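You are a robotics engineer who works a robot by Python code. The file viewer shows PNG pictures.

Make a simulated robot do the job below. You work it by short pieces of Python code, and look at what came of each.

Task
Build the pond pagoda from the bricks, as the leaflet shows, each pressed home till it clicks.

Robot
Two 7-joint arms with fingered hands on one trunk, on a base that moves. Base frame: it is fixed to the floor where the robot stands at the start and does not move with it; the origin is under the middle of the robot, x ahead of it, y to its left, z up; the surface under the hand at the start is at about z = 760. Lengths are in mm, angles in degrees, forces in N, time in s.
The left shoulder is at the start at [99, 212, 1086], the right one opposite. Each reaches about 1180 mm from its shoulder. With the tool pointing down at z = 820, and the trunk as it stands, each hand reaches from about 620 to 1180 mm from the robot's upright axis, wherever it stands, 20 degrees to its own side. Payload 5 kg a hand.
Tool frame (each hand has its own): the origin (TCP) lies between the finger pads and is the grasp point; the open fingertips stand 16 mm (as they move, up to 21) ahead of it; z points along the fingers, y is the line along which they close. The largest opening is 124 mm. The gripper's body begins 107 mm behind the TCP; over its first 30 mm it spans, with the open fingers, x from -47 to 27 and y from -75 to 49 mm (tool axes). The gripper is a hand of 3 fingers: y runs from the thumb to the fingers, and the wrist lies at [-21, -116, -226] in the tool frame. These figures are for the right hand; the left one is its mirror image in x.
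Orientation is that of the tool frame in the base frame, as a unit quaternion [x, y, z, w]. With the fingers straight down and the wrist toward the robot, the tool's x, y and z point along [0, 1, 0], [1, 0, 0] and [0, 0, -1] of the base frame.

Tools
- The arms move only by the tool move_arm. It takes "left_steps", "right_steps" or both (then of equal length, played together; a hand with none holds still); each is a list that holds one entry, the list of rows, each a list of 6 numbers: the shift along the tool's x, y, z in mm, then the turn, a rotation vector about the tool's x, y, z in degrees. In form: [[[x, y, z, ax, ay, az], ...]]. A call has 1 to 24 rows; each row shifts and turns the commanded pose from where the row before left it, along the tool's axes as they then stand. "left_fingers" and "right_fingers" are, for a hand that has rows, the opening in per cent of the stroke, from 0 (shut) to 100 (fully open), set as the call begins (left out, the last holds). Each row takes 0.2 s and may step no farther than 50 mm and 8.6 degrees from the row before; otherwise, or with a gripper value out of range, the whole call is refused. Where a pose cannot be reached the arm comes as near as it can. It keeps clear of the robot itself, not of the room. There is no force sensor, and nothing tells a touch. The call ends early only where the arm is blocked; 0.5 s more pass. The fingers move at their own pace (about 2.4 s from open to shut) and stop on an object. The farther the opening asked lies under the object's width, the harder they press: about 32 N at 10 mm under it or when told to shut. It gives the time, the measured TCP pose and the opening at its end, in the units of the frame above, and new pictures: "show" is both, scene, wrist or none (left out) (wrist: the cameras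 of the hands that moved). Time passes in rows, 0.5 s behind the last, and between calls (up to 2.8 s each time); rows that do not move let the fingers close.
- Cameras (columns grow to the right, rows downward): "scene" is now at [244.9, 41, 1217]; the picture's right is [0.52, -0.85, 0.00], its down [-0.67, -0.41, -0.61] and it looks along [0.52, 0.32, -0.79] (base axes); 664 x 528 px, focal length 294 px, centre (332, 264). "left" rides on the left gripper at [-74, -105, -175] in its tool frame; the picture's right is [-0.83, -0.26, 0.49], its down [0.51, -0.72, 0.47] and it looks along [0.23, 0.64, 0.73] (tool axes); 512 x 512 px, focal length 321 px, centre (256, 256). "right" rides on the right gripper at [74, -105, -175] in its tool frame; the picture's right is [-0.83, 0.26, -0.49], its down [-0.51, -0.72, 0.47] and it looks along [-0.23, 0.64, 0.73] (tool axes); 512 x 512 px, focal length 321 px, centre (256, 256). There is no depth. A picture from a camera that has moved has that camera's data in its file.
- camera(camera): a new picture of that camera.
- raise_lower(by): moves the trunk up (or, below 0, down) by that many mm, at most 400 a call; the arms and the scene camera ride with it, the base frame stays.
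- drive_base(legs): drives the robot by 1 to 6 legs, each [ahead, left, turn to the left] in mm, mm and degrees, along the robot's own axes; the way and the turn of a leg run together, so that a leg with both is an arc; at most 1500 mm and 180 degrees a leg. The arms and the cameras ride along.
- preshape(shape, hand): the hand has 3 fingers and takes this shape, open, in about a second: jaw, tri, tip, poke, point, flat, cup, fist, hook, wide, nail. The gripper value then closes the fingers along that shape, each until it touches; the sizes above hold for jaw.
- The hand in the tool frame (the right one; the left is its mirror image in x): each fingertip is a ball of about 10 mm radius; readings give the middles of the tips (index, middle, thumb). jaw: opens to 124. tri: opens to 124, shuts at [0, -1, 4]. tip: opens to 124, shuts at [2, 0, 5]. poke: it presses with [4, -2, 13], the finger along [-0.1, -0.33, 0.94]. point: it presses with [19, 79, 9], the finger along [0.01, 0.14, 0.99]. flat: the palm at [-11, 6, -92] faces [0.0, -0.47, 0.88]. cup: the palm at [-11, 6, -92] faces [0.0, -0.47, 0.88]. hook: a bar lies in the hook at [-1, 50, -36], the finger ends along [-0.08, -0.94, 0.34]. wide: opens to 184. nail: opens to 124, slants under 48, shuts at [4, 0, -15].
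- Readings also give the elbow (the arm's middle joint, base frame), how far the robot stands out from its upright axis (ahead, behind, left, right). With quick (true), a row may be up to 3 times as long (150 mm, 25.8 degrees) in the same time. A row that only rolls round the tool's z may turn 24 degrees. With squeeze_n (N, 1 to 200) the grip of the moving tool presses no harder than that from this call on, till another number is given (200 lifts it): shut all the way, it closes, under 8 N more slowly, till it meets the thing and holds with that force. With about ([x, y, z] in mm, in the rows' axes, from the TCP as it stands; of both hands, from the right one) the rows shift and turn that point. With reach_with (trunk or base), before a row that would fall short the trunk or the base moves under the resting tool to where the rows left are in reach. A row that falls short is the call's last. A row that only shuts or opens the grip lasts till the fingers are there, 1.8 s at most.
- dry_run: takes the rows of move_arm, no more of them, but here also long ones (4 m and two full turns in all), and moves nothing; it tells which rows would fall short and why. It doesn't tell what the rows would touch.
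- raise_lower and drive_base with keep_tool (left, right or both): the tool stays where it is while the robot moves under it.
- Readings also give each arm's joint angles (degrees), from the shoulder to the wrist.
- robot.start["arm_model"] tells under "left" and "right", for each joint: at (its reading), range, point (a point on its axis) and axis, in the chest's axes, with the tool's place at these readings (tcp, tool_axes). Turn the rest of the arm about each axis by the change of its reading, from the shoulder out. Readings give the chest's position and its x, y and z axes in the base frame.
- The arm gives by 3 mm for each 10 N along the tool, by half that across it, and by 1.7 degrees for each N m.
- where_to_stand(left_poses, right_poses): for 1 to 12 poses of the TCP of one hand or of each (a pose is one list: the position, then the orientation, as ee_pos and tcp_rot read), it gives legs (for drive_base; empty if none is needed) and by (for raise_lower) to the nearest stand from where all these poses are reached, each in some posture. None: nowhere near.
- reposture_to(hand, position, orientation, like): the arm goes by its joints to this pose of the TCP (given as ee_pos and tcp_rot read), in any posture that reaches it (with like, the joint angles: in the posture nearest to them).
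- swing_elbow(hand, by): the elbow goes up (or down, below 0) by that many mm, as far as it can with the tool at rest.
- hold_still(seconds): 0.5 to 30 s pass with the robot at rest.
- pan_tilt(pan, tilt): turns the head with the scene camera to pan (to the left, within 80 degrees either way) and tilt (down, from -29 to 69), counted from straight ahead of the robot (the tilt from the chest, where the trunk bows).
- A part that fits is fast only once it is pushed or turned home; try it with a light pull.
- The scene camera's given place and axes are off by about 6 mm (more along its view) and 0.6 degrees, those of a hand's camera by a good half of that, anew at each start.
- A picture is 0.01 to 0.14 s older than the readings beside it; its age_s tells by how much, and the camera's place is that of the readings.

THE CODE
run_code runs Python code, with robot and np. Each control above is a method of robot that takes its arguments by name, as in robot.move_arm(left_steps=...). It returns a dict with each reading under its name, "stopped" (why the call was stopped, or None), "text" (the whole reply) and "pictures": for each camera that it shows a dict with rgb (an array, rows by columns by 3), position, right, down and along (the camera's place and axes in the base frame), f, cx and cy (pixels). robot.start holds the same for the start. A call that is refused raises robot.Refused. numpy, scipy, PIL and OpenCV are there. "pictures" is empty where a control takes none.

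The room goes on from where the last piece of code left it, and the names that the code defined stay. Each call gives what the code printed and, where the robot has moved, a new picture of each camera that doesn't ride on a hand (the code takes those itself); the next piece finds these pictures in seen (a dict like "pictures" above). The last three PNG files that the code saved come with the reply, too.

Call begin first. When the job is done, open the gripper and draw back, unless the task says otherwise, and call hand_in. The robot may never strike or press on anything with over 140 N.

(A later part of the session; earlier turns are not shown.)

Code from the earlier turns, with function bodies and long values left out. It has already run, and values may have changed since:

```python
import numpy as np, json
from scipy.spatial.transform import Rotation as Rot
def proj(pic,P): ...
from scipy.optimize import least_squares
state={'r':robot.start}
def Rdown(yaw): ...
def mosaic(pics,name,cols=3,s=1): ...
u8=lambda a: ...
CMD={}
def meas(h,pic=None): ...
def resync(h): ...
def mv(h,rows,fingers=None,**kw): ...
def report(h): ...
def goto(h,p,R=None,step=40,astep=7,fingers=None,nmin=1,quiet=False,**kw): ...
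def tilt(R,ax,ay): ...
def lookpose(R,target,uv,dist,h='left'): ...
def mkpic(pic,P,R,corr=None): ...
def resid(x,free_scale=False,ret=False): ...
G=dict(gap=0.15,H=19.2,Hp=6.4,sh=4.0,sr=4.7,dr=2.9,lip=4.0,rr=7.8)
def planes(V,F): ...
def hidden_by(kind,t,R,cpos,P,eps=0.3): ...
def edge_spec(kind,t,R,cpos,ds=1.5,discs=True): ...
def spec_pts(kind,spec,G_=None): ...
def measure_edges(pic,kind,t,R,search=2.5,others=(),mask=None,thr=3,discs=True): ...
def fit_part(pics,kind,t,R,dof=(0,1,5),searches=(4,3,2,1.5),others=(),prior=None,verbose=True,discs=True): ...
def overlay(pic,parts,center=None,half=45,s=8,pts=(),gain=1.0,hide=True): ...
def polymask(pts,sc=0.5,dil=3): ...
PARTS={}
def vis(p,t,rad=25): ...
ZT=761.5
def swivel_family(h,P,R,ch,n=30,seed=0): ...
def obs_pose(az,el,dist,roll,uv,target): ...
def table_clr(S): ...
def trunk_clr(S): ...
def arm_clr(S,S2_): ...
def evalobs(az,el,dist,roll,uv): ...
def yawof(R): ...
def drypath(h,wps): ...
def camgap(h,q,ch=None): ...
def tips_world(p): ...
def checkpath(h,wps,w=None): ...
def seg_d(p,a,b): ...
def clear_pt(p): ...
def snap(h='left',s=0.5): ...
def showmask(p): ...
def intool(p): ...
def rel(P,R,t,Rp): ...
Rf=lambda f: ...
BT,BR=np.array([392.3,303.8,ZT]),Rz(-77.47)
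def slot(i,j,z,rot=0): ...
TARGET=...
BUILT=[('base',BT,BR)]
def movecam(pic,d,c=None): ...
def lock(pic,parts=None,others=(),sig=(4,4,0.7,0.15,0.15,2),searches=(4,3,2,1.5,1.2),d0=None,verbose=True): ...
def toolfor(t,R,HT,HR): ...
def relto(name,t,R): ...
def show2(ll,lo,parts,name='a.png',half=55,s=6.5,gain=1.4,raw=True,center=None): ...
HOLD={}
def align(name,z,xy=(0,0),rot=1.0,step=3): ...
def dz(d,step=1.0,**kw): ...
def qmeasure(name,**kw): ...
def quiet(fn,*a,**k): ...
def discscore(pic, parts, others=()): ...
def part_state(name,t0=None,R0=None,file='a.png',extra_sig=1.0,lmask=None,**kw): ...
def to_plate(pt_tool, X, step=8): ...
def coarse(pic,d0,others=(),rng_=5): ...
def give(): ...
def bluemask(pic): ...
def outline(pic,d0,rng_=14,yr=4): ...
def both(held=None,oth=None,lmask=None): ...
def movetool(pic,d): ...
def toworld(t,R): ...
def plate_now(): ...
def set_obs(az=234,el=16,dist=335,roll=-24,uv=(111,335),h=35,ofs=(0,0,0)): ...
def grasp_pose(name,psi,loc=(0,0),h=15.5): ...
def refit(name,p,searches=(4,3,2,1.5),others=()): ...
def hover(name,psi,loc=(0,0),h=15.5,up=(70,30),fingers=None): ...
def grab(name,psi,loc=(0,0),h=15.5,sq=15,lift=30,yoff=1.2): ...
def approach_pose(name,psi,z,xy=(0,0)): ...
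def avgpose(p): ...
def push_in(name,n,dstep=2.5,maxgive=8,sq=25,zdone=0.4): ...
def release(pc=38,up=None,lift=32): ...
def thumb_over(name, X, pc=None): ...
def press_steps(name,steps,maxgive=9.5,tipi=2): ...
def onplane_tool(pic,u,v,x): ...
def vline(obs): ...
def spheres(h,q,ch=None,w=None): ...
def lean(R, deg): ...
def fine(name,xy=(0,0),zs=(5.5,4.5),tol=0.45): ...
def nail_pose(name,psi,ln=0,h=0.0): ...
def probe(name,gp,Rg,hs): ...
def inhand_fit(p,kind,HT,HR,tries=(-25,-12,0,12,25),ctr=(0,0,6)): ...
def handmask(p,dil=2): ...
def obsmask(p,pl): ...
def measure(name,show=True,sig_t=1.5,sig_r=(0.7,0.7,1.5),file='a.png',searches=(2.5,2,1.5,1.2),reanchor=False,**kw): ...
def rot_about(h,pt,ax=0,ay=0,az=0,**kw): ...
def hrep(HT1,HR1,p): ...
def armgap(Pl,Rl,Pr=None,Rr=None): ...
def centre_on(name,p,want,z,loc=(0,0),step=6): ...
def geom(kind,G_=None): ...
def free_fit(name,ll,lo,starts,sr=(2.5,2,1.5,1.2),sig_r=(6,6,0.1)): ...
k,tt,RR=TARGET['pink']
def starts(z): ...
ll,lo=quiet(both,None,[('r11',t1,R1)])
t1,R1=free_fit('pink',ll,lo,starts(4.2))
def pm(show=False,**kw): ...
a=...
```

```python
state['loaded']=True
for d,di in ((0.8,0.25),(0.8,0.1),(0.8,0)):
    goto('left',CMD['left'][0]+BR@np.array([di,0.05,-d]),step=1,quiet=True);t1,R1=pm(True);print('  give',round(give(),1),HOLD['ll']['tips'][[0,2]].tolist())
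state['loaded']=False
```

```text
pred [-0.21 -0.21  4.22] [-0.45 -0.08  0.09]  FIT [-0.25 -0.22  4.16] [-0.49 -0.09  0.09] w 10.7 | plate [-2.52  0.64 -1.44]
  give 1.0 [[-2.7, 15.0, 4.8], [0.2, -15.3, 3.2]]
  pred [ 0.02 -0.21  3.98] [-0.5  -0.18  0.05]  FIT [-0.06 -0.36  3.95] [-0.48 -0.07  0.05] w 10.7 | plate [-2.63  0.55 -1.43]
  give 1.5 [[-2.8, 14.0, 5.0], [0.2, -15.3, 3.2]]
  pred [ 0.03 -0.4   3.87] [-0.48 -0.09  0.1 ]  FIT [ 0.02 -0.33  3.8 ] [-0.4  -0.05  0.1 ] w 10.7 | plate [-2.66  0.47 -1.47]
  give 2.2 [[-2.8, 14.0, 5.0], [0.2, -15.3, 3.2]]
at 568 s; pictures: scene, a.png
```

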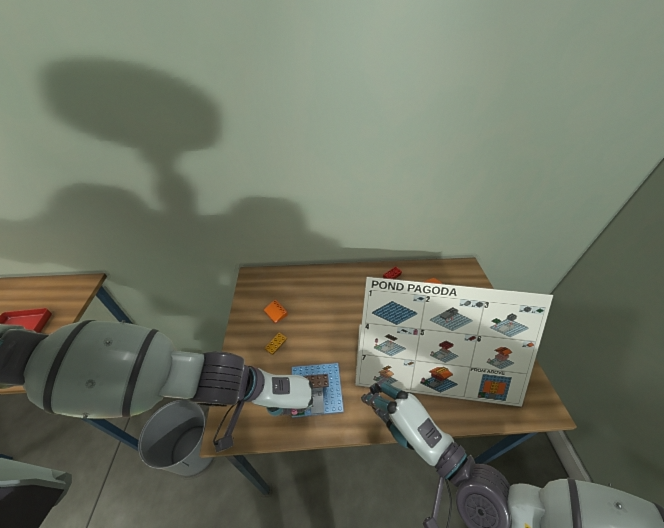

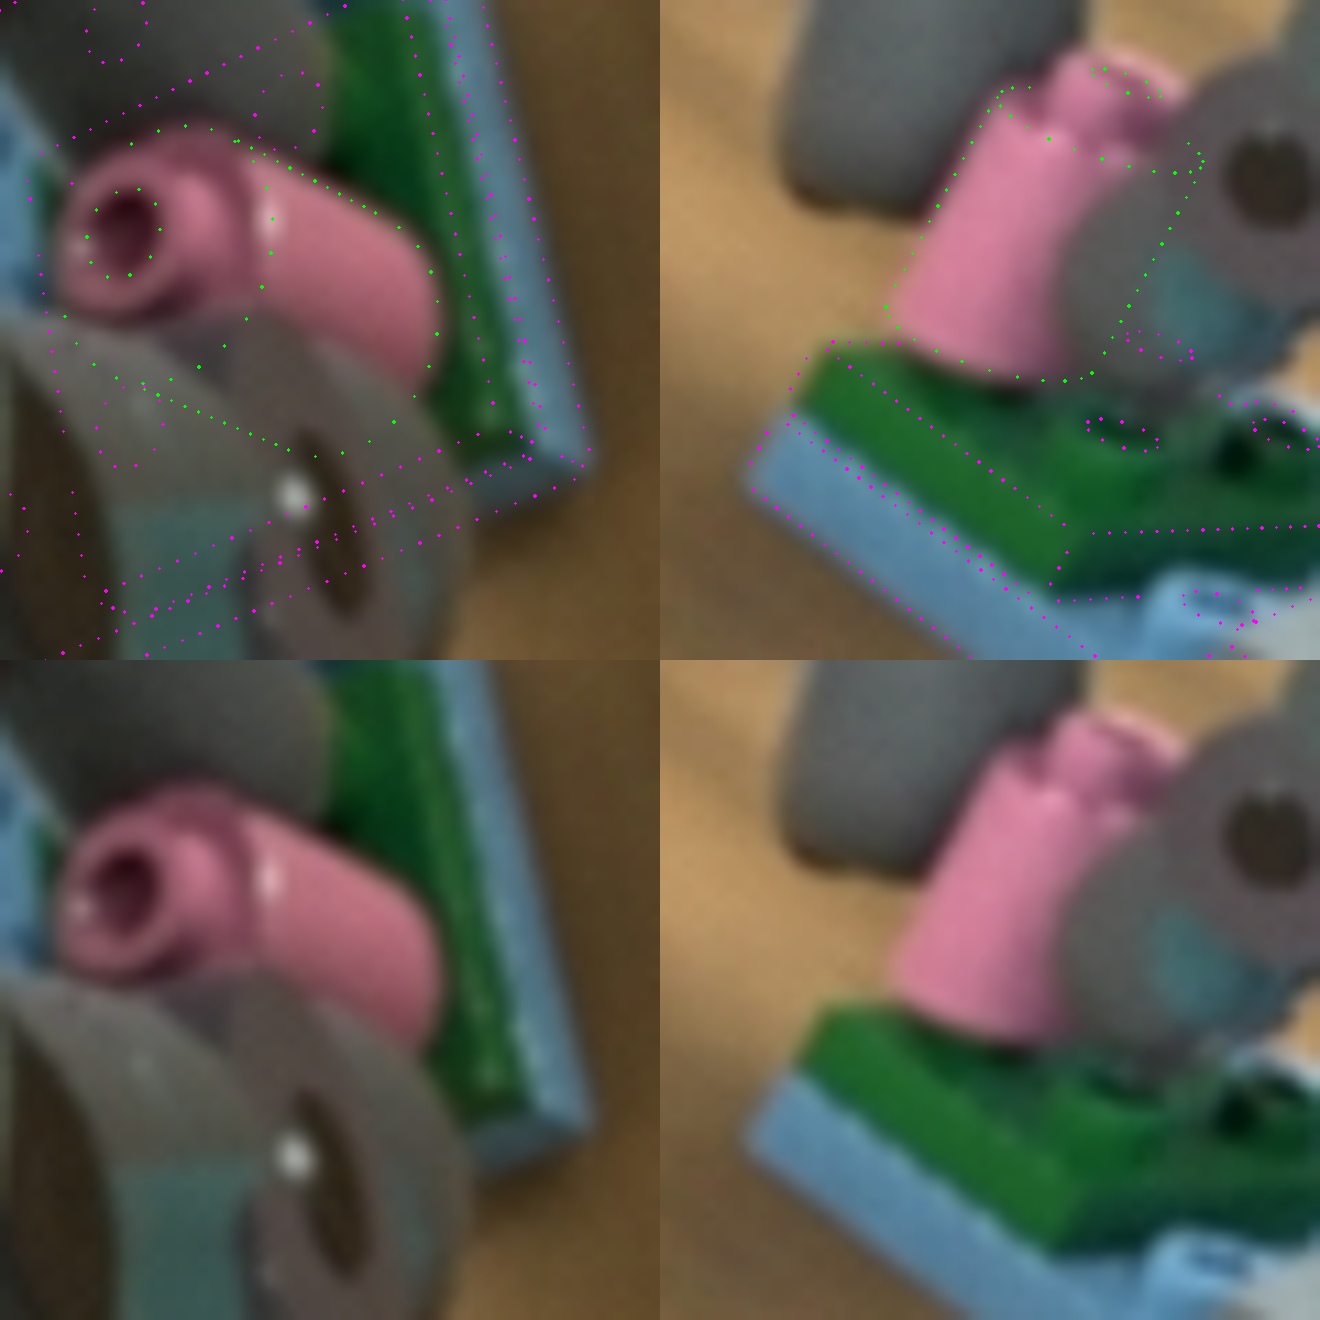

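```python
state['loaded']=True
print(HOLD['t'])
for d in (1.0,1.0,1.0):
    dz(-d,step=1,quiet=True,squeeze_n=16,fingers=0);t1,R1=pm(True);print('  give',round(give(),1),HOLD['ll']['tips'][[0,2]].tolist(),HOLD['t'])
    e,a=relto('pink',t1,R1)
    if np.abs(a[:2]).max()>3 or e[2]<2.6: break
state['loaded']=False
```

```text
[-2.68 -0.15 15.73]
  pred [0.58 0.13 3.46] [-0.41 -0.11  0.08]  FIT [ 0.37 -0.06  4.04] [-0.61  0.47  0.08] w 11.3 | plate [-2.71  0.52 -1.44]
  give 2.8 [[-2.8, 14.0, 5.0], [0.2, -15.3, 3.2]] [-2.79 -0.38 15.13]
  pred [ 0.5  -0.09  4.03] [-0.62  0.44  0.09]  FIT [ 0.44 -0.11  4.04] [-1.07  0.53  0.09] w 11.3 | plate [-2.68  0.47 -1.48]
  give 3.7 [[-2.8, 14.0, 5.0], [0.2, -15.3, 3.2]] [-2.81 -0.44 15.12]
  pred [ 0.57 -0.13  3.93] [-1.01  0.44  0.08]  FIT [ 0.4  -0.21  3.94] [-1.41  0.49  0.08] w 10.9 | plate [-3.17  0.96 -1.47]
  give 4.6 [[-2.8, 14.0, 5.0], [0.2, -15.3, 3.2]] [-2.86 -0.62 15.11]
at 571 s; pictures: scene, a.png
```

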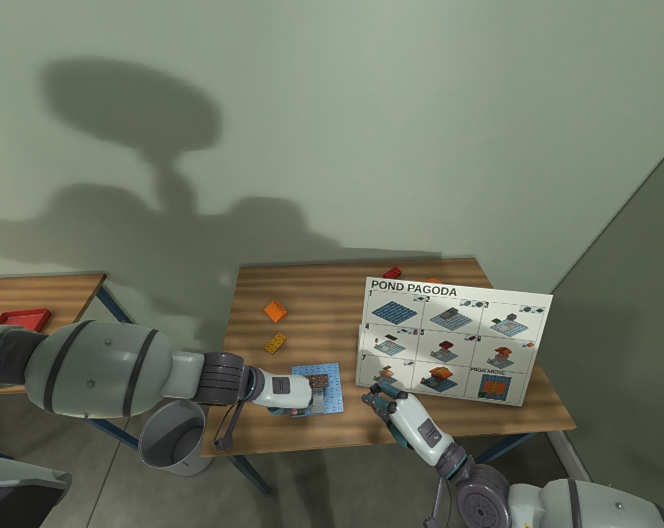

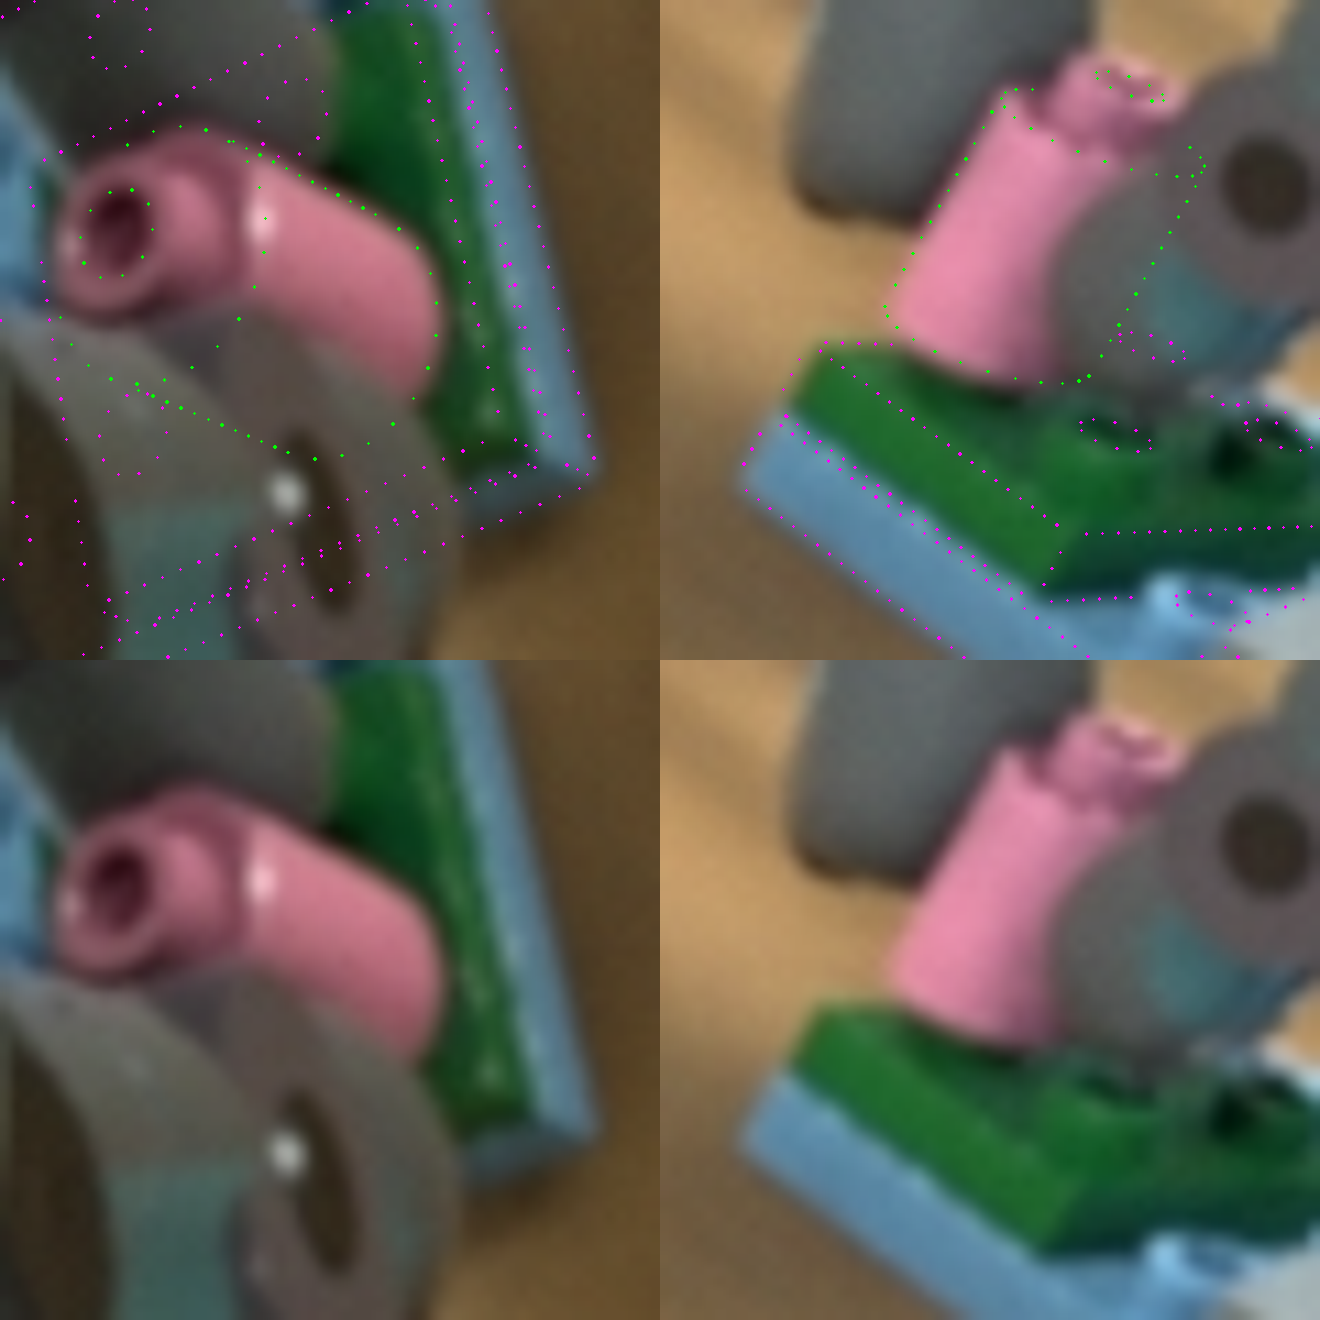

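```python
dz(4.5,step=1.5,quiet=True);dz(30,step=8,quiet=True)
Rw=CMD['left'][1]@HOLD['R']
Rfix=Rot.align_vectors([[0,0,1]],[Rw[:,2]])[0].as_matrix();print('tilt fix',np.degrees(Rot.from_matrix(Rfix).as_rotvec()))
Rg=CMD['left'][1];spot=np.array([415,440,ZT]);Pg=spot-Rg@HOLD['t']
checkpath('left',[(Pg+[0,0,50],Rg),(Pg,Rg)])
goto('left',Pg+[0,0,50],Rg,step=15,quiet=True);goto('left',Pg+[0,0,5],Rg,step=8,quiet=True);goto('left',Pg+[0,0,-1.2],Rg,step=1.5)
mv('left',[[0]*6],fingers=30);dz(5,step=2,quiet=True)
PARTS['pink']=('r11',spot,np.eye(3));p=snap();refit('pink',p)
po=snap('right',0)
mosaic([overlay(q,[PARTS['pink']],half=35,s=10,gain=1.4) for q in (p,po)],'a.png',2)
```

```text
tilt fix [-0.12 -1.47  0.  ]
[416. 440. 827.] ok True q [  80.   70. -114.  120.   59.  -21.   -9.] clr [119. 374.  63.] elbow [ 163.  857. 1294.] camgap (0, 999)
[416. 440. 777.] ok True q [  75.   67. -113.  116.   55.  -18.   -6.] clr [163. 374.  16.] elbow [ 177.  845. 1268.] camgap (0, 999)
left cmd [416.4 440.1 775.6] meas-cmd [-0.5  1.7  1.2] aerr [ 0.3  0.1 -0.3] w 11.0 q [  75   66 -114  116   54  -18   -6] clr [162. 374.  15.]
r11 t [414.43 440.43 761.5 ] ypr [0. 0. 0.] n 61 mad 0.15
   moved [-0.57  0.43] 0.0
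at 581 s; pictures: scene, a.png
```

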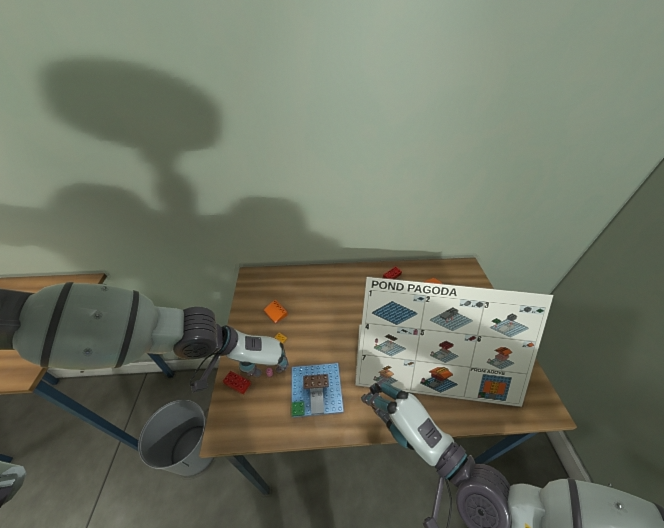

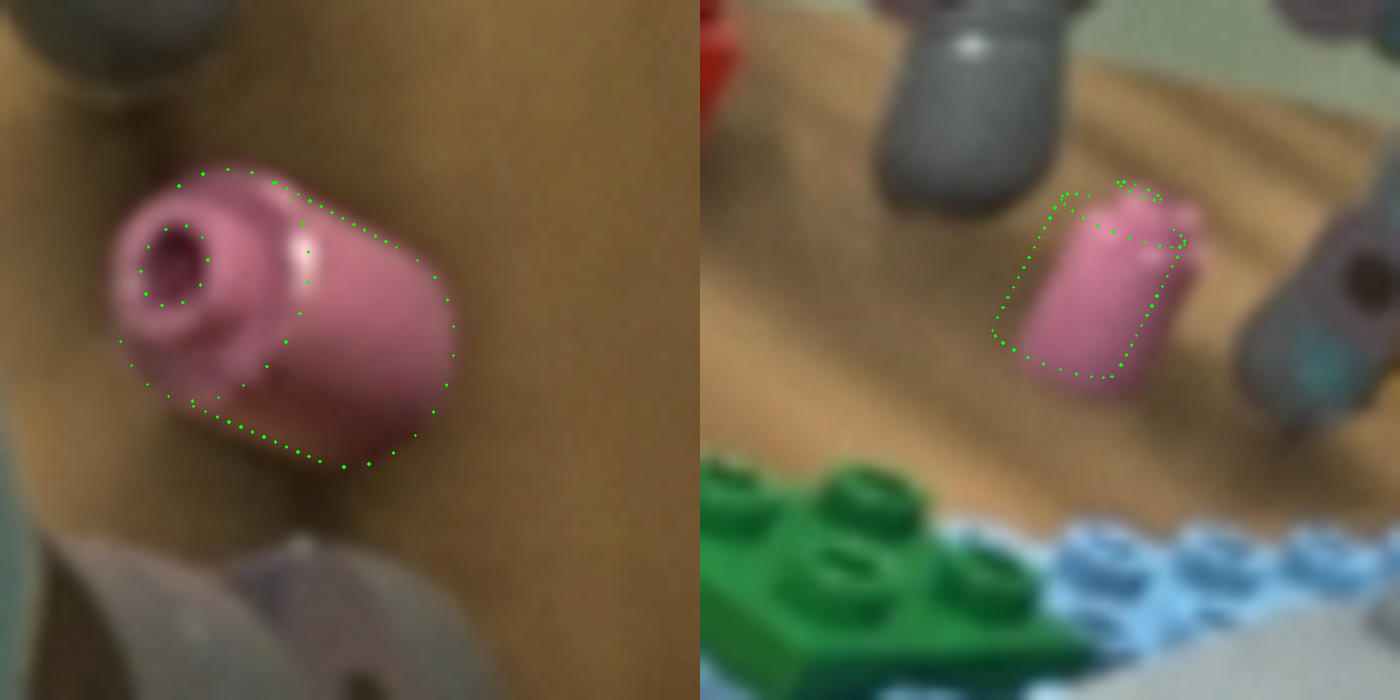

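```python
k,t,R=PARTS['pink']
m=measure_edges(p,'r11',t,R,1.5)
def f(x):
    g=dict(G,rr=x[2],rt=x[3],H=x[4],sh=x[5]-x[4]);P_=spec_pts('r11',m[0],g)[0]
    return ((proj(p,t+[x[0],x[1],0]+P_@R.T)-m[1])*m[2]).sum(1)*m[3]
so=least_squares(f,[0,0,7.8,7.8,18.2,22.35],loss='cauchy',f_scale=0.3);print(so.x)
Rg=Rdown(-68);zg=ZT+15.3+5.2
goto('left',np.r_[CMD['left'][0][:2],zg+5],Rg,step=3,astep=2,quiet=True);p=snap();refit('pink',p)
centre_on('pink',p,(-1.3,-0.4),zg,step=3)
mv('left',[[0]*6],fingers=0,squeeze_n=7);mv('left',[[0]*6]*2,fingers=0,squeeze_n=15);pd=snap();print('width',state['r']['left_width'],pd['tips'].tolist())
refit('pink',pd,searches=(3,2,1.5));k,t,R=PARTS['pink'];HT,HR=rel(*pd['tool'],t,R);print('in hand',HT)
dz(12,step=6,quiet=True);p1=snap();print('width',state['r']['left_width'],p1['tips'].tolist())
HOLD.update(t=HT,R=HR,kind=k)
mosaic([overlay(intool(p),[(k,HT,HR)],half=45,s=8,gain=1.6) for p in (pd,p1)],'a.png',2)
```

```text
[ 0.32 -0.03  8.01  8.07 17.8  22.03]
r11 t [414.62 440.23 761.5 ] ypr [0. 0. 0.] n 63 mad 0.19
   moved [ 0.18 -0.2 ] 0.0
  part in tool [-1.77 -0.28 26.17]
width 9.4 [[-2.8, 12.1, 4.9], [12.2, -3.1, -69.3], [-0.3, -17.6, 3.1]]
r11 t [414.22 442.97 761.5 ] ypr [0. 0. 0.] n 29 mad 0.08
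   moved [-0.39  2.74] 0.0
in hand [-1.   -3.   21.44]
width 9.4 [[-2.8, 12.1, 4.9], [12.2, -3.1, -69.3], [-0.3, -17.6, 3.1]]
at 588 s; pictures: scene, a.png
```

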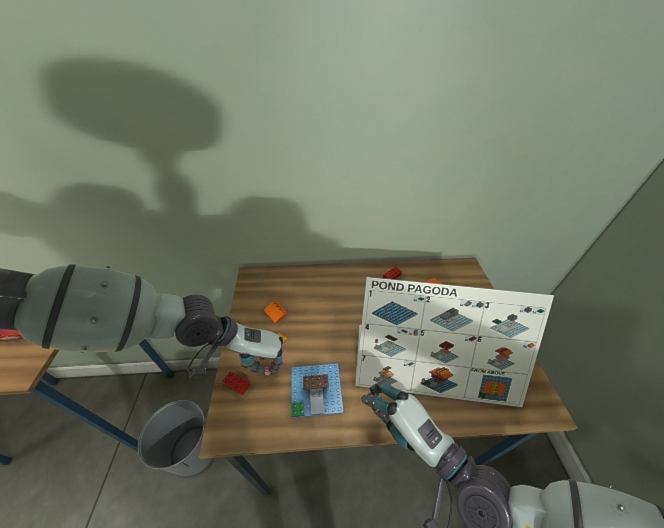

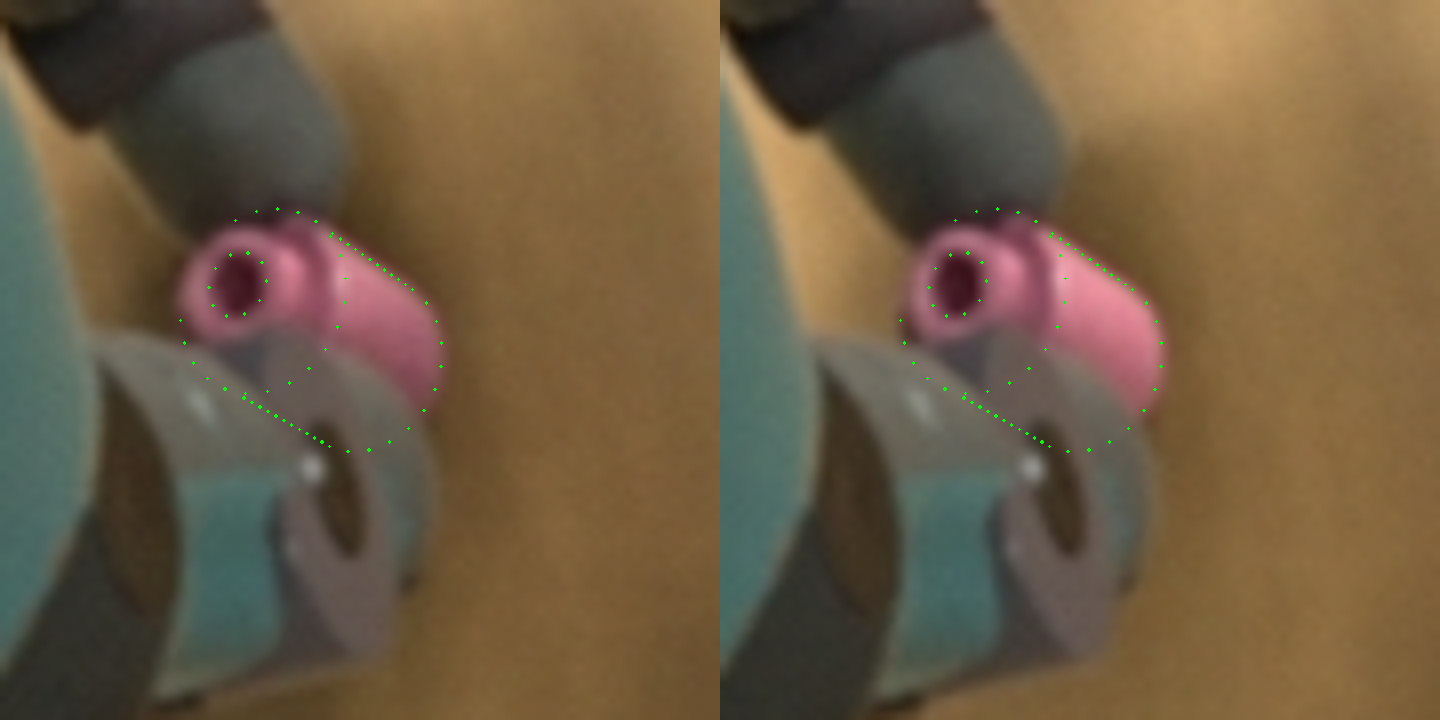

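```python
G['rr']=G['rt']=8.0
P,Rt=approach_pose('pink',-68,12);HOLD['Ra']=None
goto('left',CMD['left'][0]+[0,0,35],step=10,quiet=True);goto('left',P+[0,0,25],Rt,step=14,astep=2,quiet=True);goto('left',P,Rt,step=6)
t1,R1=qmeasure('pink',sig_t=2,sig_r=(4,4,0.1),searches=(3.5,2.5,2,1.5,1.2),reanchor=True,half=30,s=11,file='b.png')
align('pink',6,rot=0.6);pm()
for it in range(4):
    e,a=relto('pink',HOLD['wt'],HOLD['wR'])
    if it and np.abs(e[:2]).max()<0.25: break
    align('pink',4.6,xy=0.3*e[:2] if it else (0,0),rot=0.4);pm(True)
print(HOLD['t'])
```

```text
left cmd [328.8 344.6 807.7] meas-cmd [-0.3 -0.8  0.8] aerr [ 0.  -0.  -0.4] w 7.1 q [  69   64 -109  128   38  -30   15] clr [107. 439.  46.]
  pred [-0.   -0.72 12.52] [ 0.02  0.06 -0.34]  FIT [-0.07 -0.93 12.26] [-0.02  0.47 -0.34] w 7.1 | plate [-2.66  0.93 -1.57]
left cmd [329.7 344.8 801.5] meas-cmd [-1.1 -0.5 -0.2] aerr [ 0.4  0.2 -0.2] w 7.1 q [  69   63 -110  127   37  -29   17] clr [105. 439.  39.]
  pred [-0.04 -0.05  5.63] [-0.02  0.33  0.07]  FIT [-0.09 -0.05  5.47] [-0.04  0.51  0.07] w 7.1 | plate [-2.8   0.94 -1.51]
left cmd [329.7 344.8 800.6] meas-cmd [ 0.2 -0.3  0.5] aerr [ 0.   0.1 -0.1] w 7.1 q [  69   63 -110  127   36  -28   17] clr [105. 440.  37.]
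  pred [ 0.23 -0.2   4.86] [-0.08  0.15  0.12]  FIT [ 0.34 -0.11  4.61] [0.06 0.17 0.12] w 7.1 | plate [-2.72  0.92 -1.57]
left cmd [329.7 345.1 800.6] meas-cmd [-1.5  0.8  1.8] aerr [ 0.1  0.1 -0. ] w 7.1 q [  69   63 -110  127   37  -28   17] clr [106. 440.  38.]
  pred [-0.63 -0.05  4.43] [0.07 0.17 0.16]  FIT [-0.73 -0.1   4.45] [0.12 0.24 0.16] w 7.1 | plate [-2.74  0.95 -1.53]
left cmd [329.9 344.7 800.8] meas-cmd [-0.9 -0.1  1. ] aerr [0.3 0.1 0. ] w 7.1 q [  69   63 -110  127   36  -28   17] clr [105. 440.  38.]
  pred [ 0.17 -0.16  4.63] [0.1  0.19 0.1 ]  FIT [ 0.23 -0.11  4.7 ] [0.16 0.04 0.1 ] w 7.1 | plate [-2.85  0.88 -1.59]
[-1.11 -3.06 22.03]
at 598 s; pictures: scene, b.png, a.png
```

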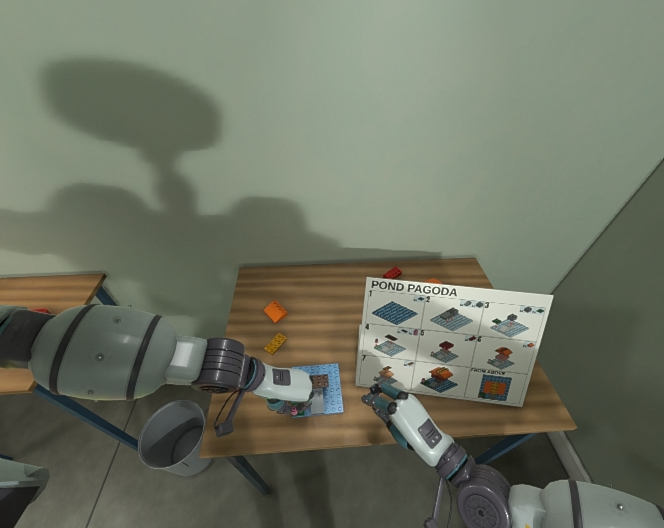

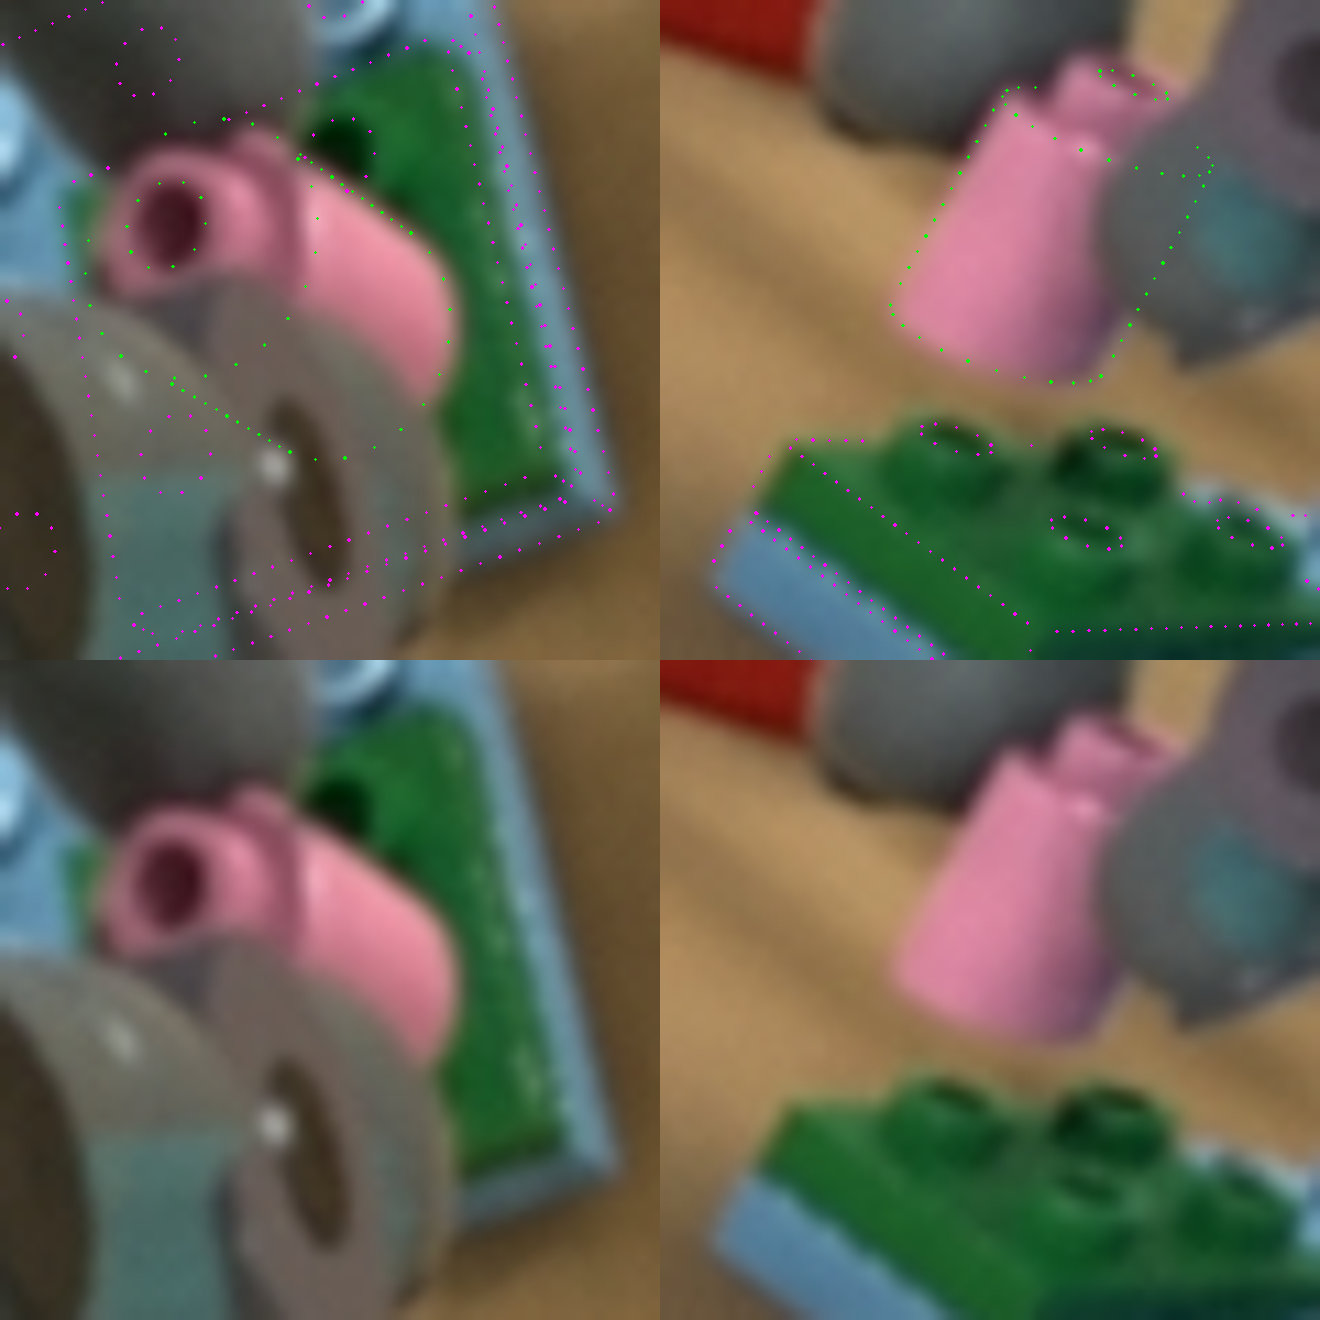

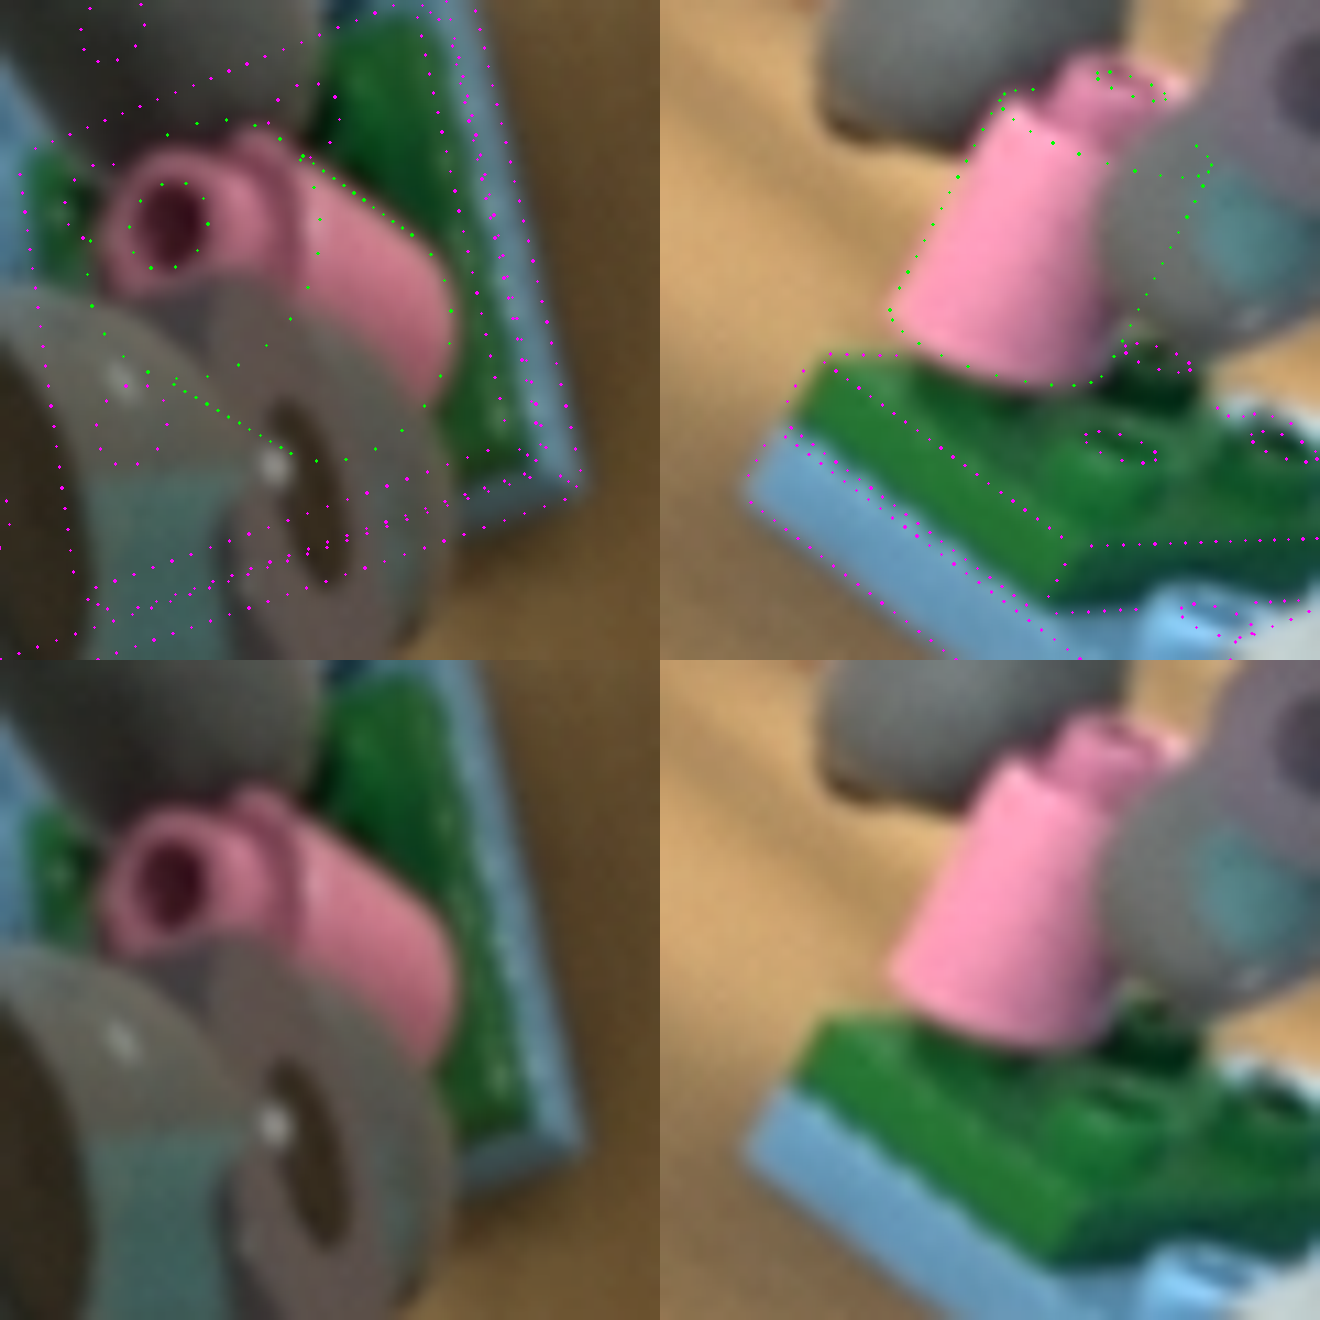

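```python
state['loaded']=True
for d in (1.0,1.0,1.2,1.2):
    dz(-d,step=1,quiet=True);t1,R1=pm(True);print('  give',round(give(),1),HOLD['ll']['tips'][[0,2]].tolist(),HOLD['t'])
    e,a=relto('pink',t1,R1)
    if np.abs(a[:2]).max()>3: break
state['loaded']=False
```

```text
pred [ 0.19 -0.15  4.81] [0.13 0.17 0.13]  FIT [ 0.15 -0.1   4.61] [0.3  0.44 0.13] w 7.1 | plate [-3.23  0.93 -1.44]
  give 1.6 [[-2.4, 11.7, 6.0], [-0.9, -18.5, 2.7]] [-1.05 -3.1  22.23]
  pred [0.35 0.08 3.27] [0.32 0.43 0.2 ]  FIT [0.3  0.1  3.31] [0.56 0.52 0.2 ] w 7.1 | plate [-3.1   0.87 -1.42]
  give 1.2 [[-2.4, 11.7, 6.0], [-0.9, -18.5, 2.7]] [-1.02 -3.14 22.2 ]
  pred [ 0.32 -0.06  2.87] [0.54 0.57 0.15]  FIT [0.27 0.12 2.94] [0.85 1.07 0.15] w 7.1 | plate [-3.08  0.86 -1.39]
  give 2.3 [[-2.4, 11.7, 6.0], [-0.9, -18.5, 2.7]] [-0.83 -3.16 22.13]
  pred [-0.06  0.15  1.59] [0.84 0.94 0.11]  FIT [0.24 0.2  1.75] [ 0.56 -0.06  0.12] w 6.7 | plate [-3.08  0.77 -1.46]
  give 1.9 [[-2.4, 11.7, 6.0], [-0.1, -18.5, 4.7]] [-0.83 -2.85 21.97]
at 602 s; pictures: scene, a.png
```

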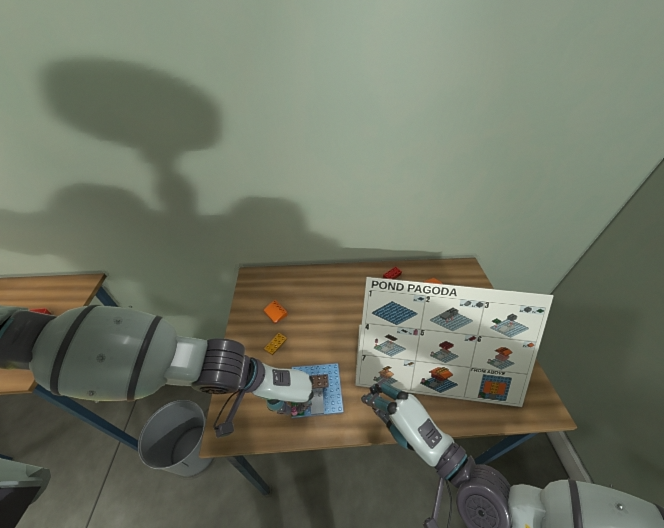

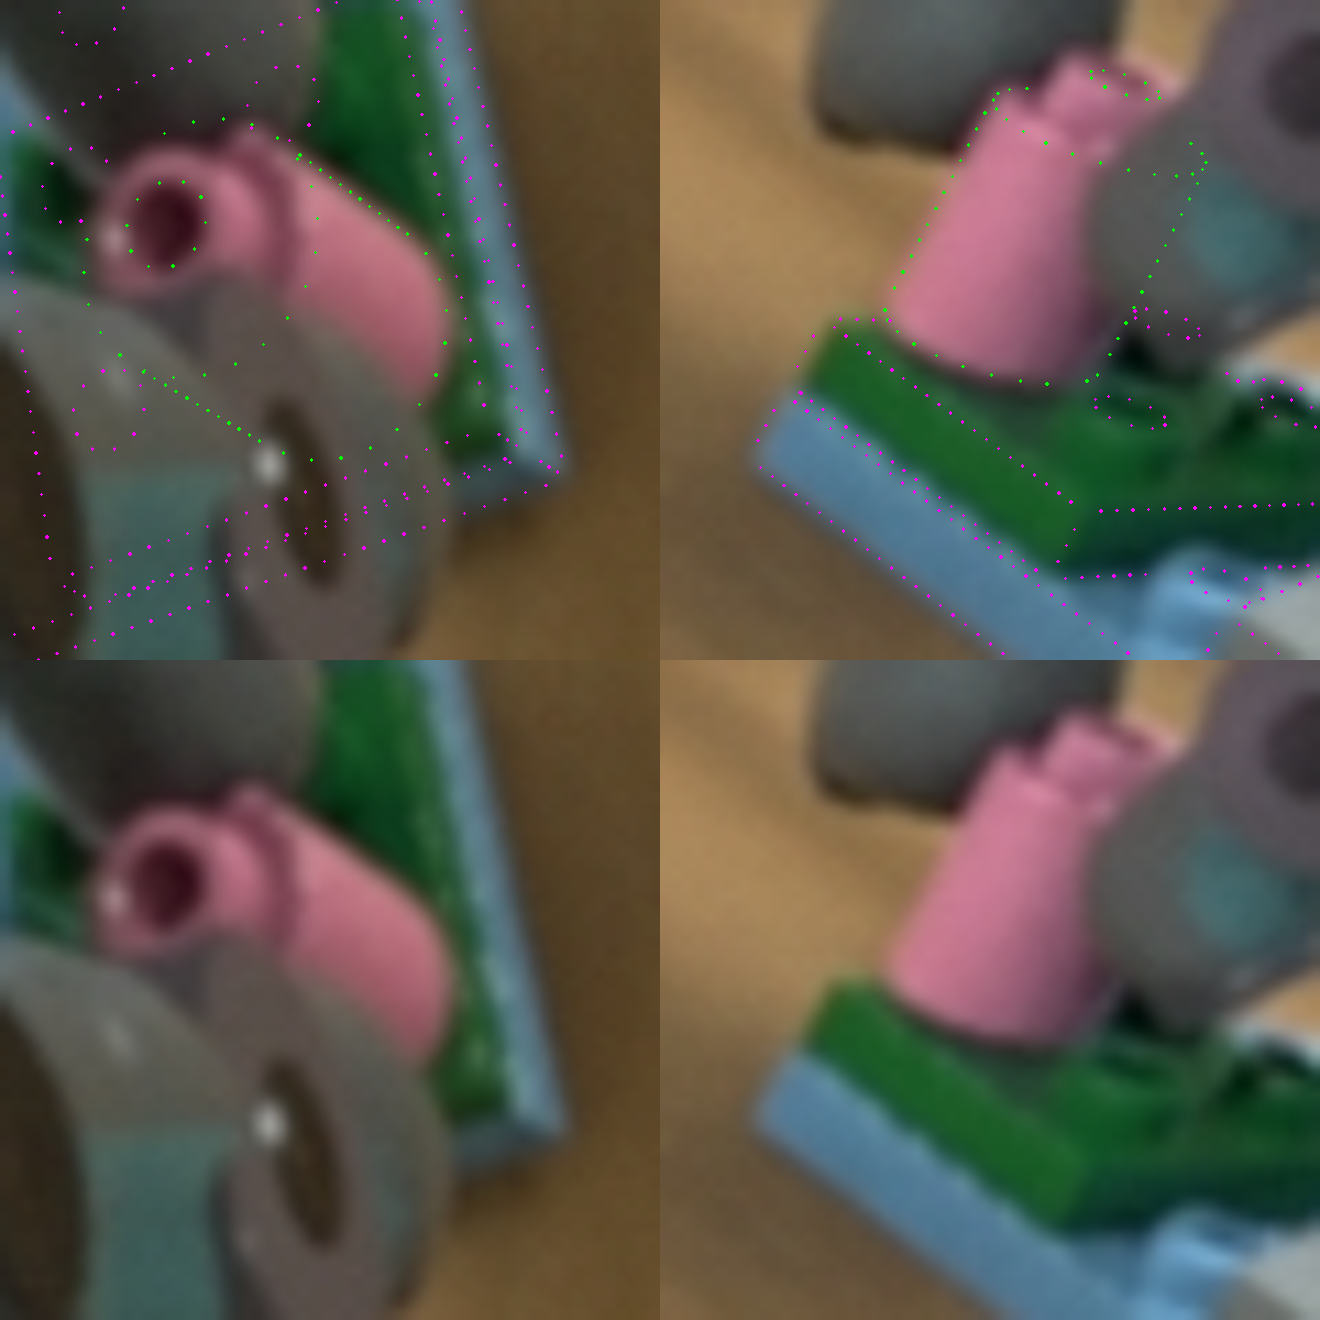

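```python
state['loaded']=True
for d in (1.5,1.5,1.2,1.0):
    dz(-d,step=1,quiet=True);t1,R1=pm(True);g_=give();print('  give',round(g_,1),HOLD['ll']['tips'][[0,2]].tolist(),HOLD['t'])
    e,a=relto('pink',t1,R1)
    if np.abs(a[:2]).max()>3 or g_>4.8: break
state['loaded']=False
```

```text
pred [ 0.33 -0.05  0.78] [ 0.57 -0.03  0.16]  FIT [0.25 0.1  0.72] [0.35 0.33 0.16] w 6.7 | plate [-3.19  0.69 -1.41]
  give 2.7 [[-2.4, 11.7, 6.0], [-0.1, -18.5, 4.7]] [-0.67 -2.91 22.03]
  pred [ 0.51  0.38 -0.19] [0.33 0.42 0.18]  FIT [0.26 0.07 0.08] [-0.11  0.38  0.18] w 6.7 | plate [-3.15  0.7  -1.48]
  give 2.9 [[-2.5, 11.3, 6.0], [-0.1, -18.5, 4.7]] [-0.95 -3.2  21.76]
  pred [ 0.29 -0.01 -0.27] [-0.09  0.31  0.13]  FIT [ 0.22 -0.03 -0.07] [-0.74  0.18  0.13] w 6.7 | plate [-3.04  0.93 -1.42]
  give 3.8 [[-2.5, 11.3, 6.0], [-0.1, -18.5, 4.7]] [-0.95 -3.27 21.56]
  pred [ 0.34  0.12 -0.1 ] [-0.76  0.18  0.19]  FIT [ 0.32  0.01 -0.05] [-0.2  -0.13  0.19] w 6.7 | plate [-3.1   0.99 -1.4 ]
  give 4.8 [[-2.5, 11.3, 6.0], [-0.1, -18.5, 4.7]] [-1.06 -3.31 21.51]
at 606 s; pictures: scene, a.png
```

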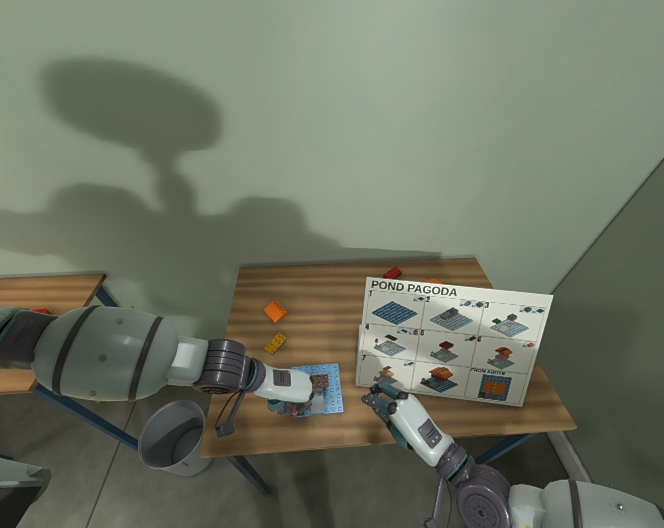

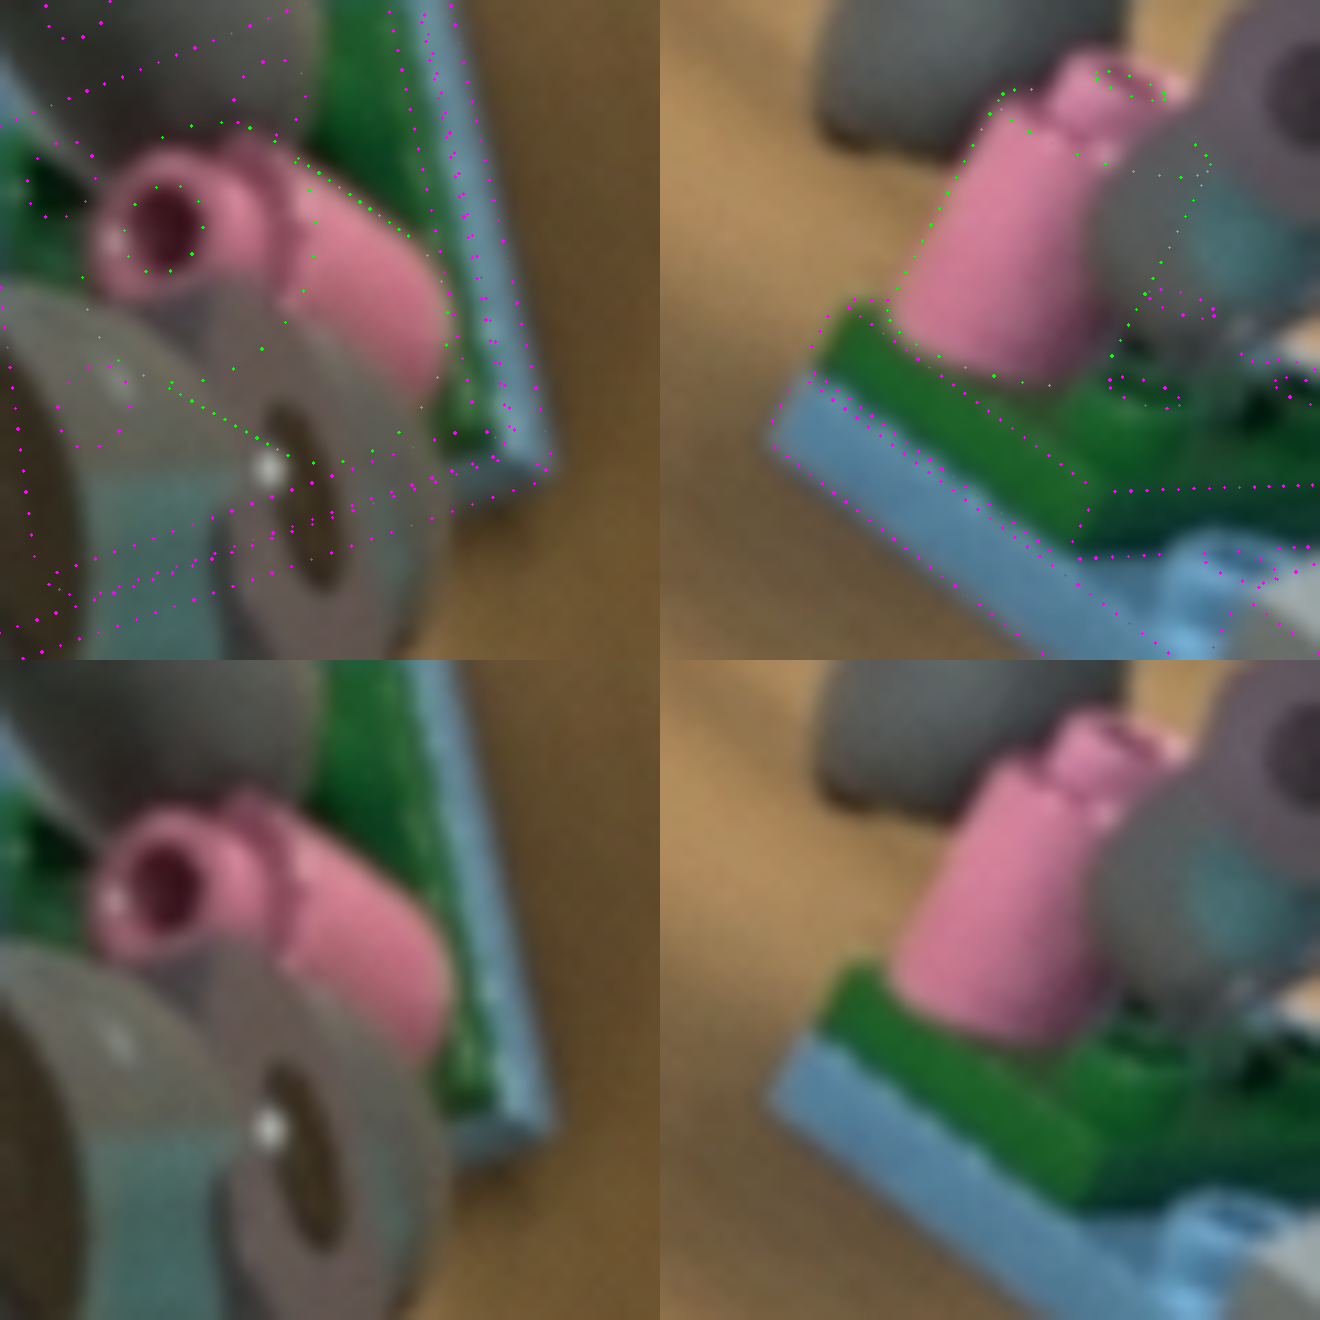

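```python
dz(3.3,step=1.5,quiet=True);mv('left',[[0]*6],fingers=24);dz(30,step=6,quiet=True)
t1,R1=part_state('pink',HOLD['wt'],HOLD['wR'],half=35,s=10)
```

```text
pink rel [0.1  0.02 0.1 ] [ 0.2  -0.14  0.01] gaps {'+8,-0': 0.1, '+0,+8': 0.1, '-8,+0': 0.1, '-0,-8': 0.1} | dl [-3.11 -2.89 -0.1  -1.27] do [-3.25  0.47 -1.18]
at 610 s; pictures: scene, a.png
```

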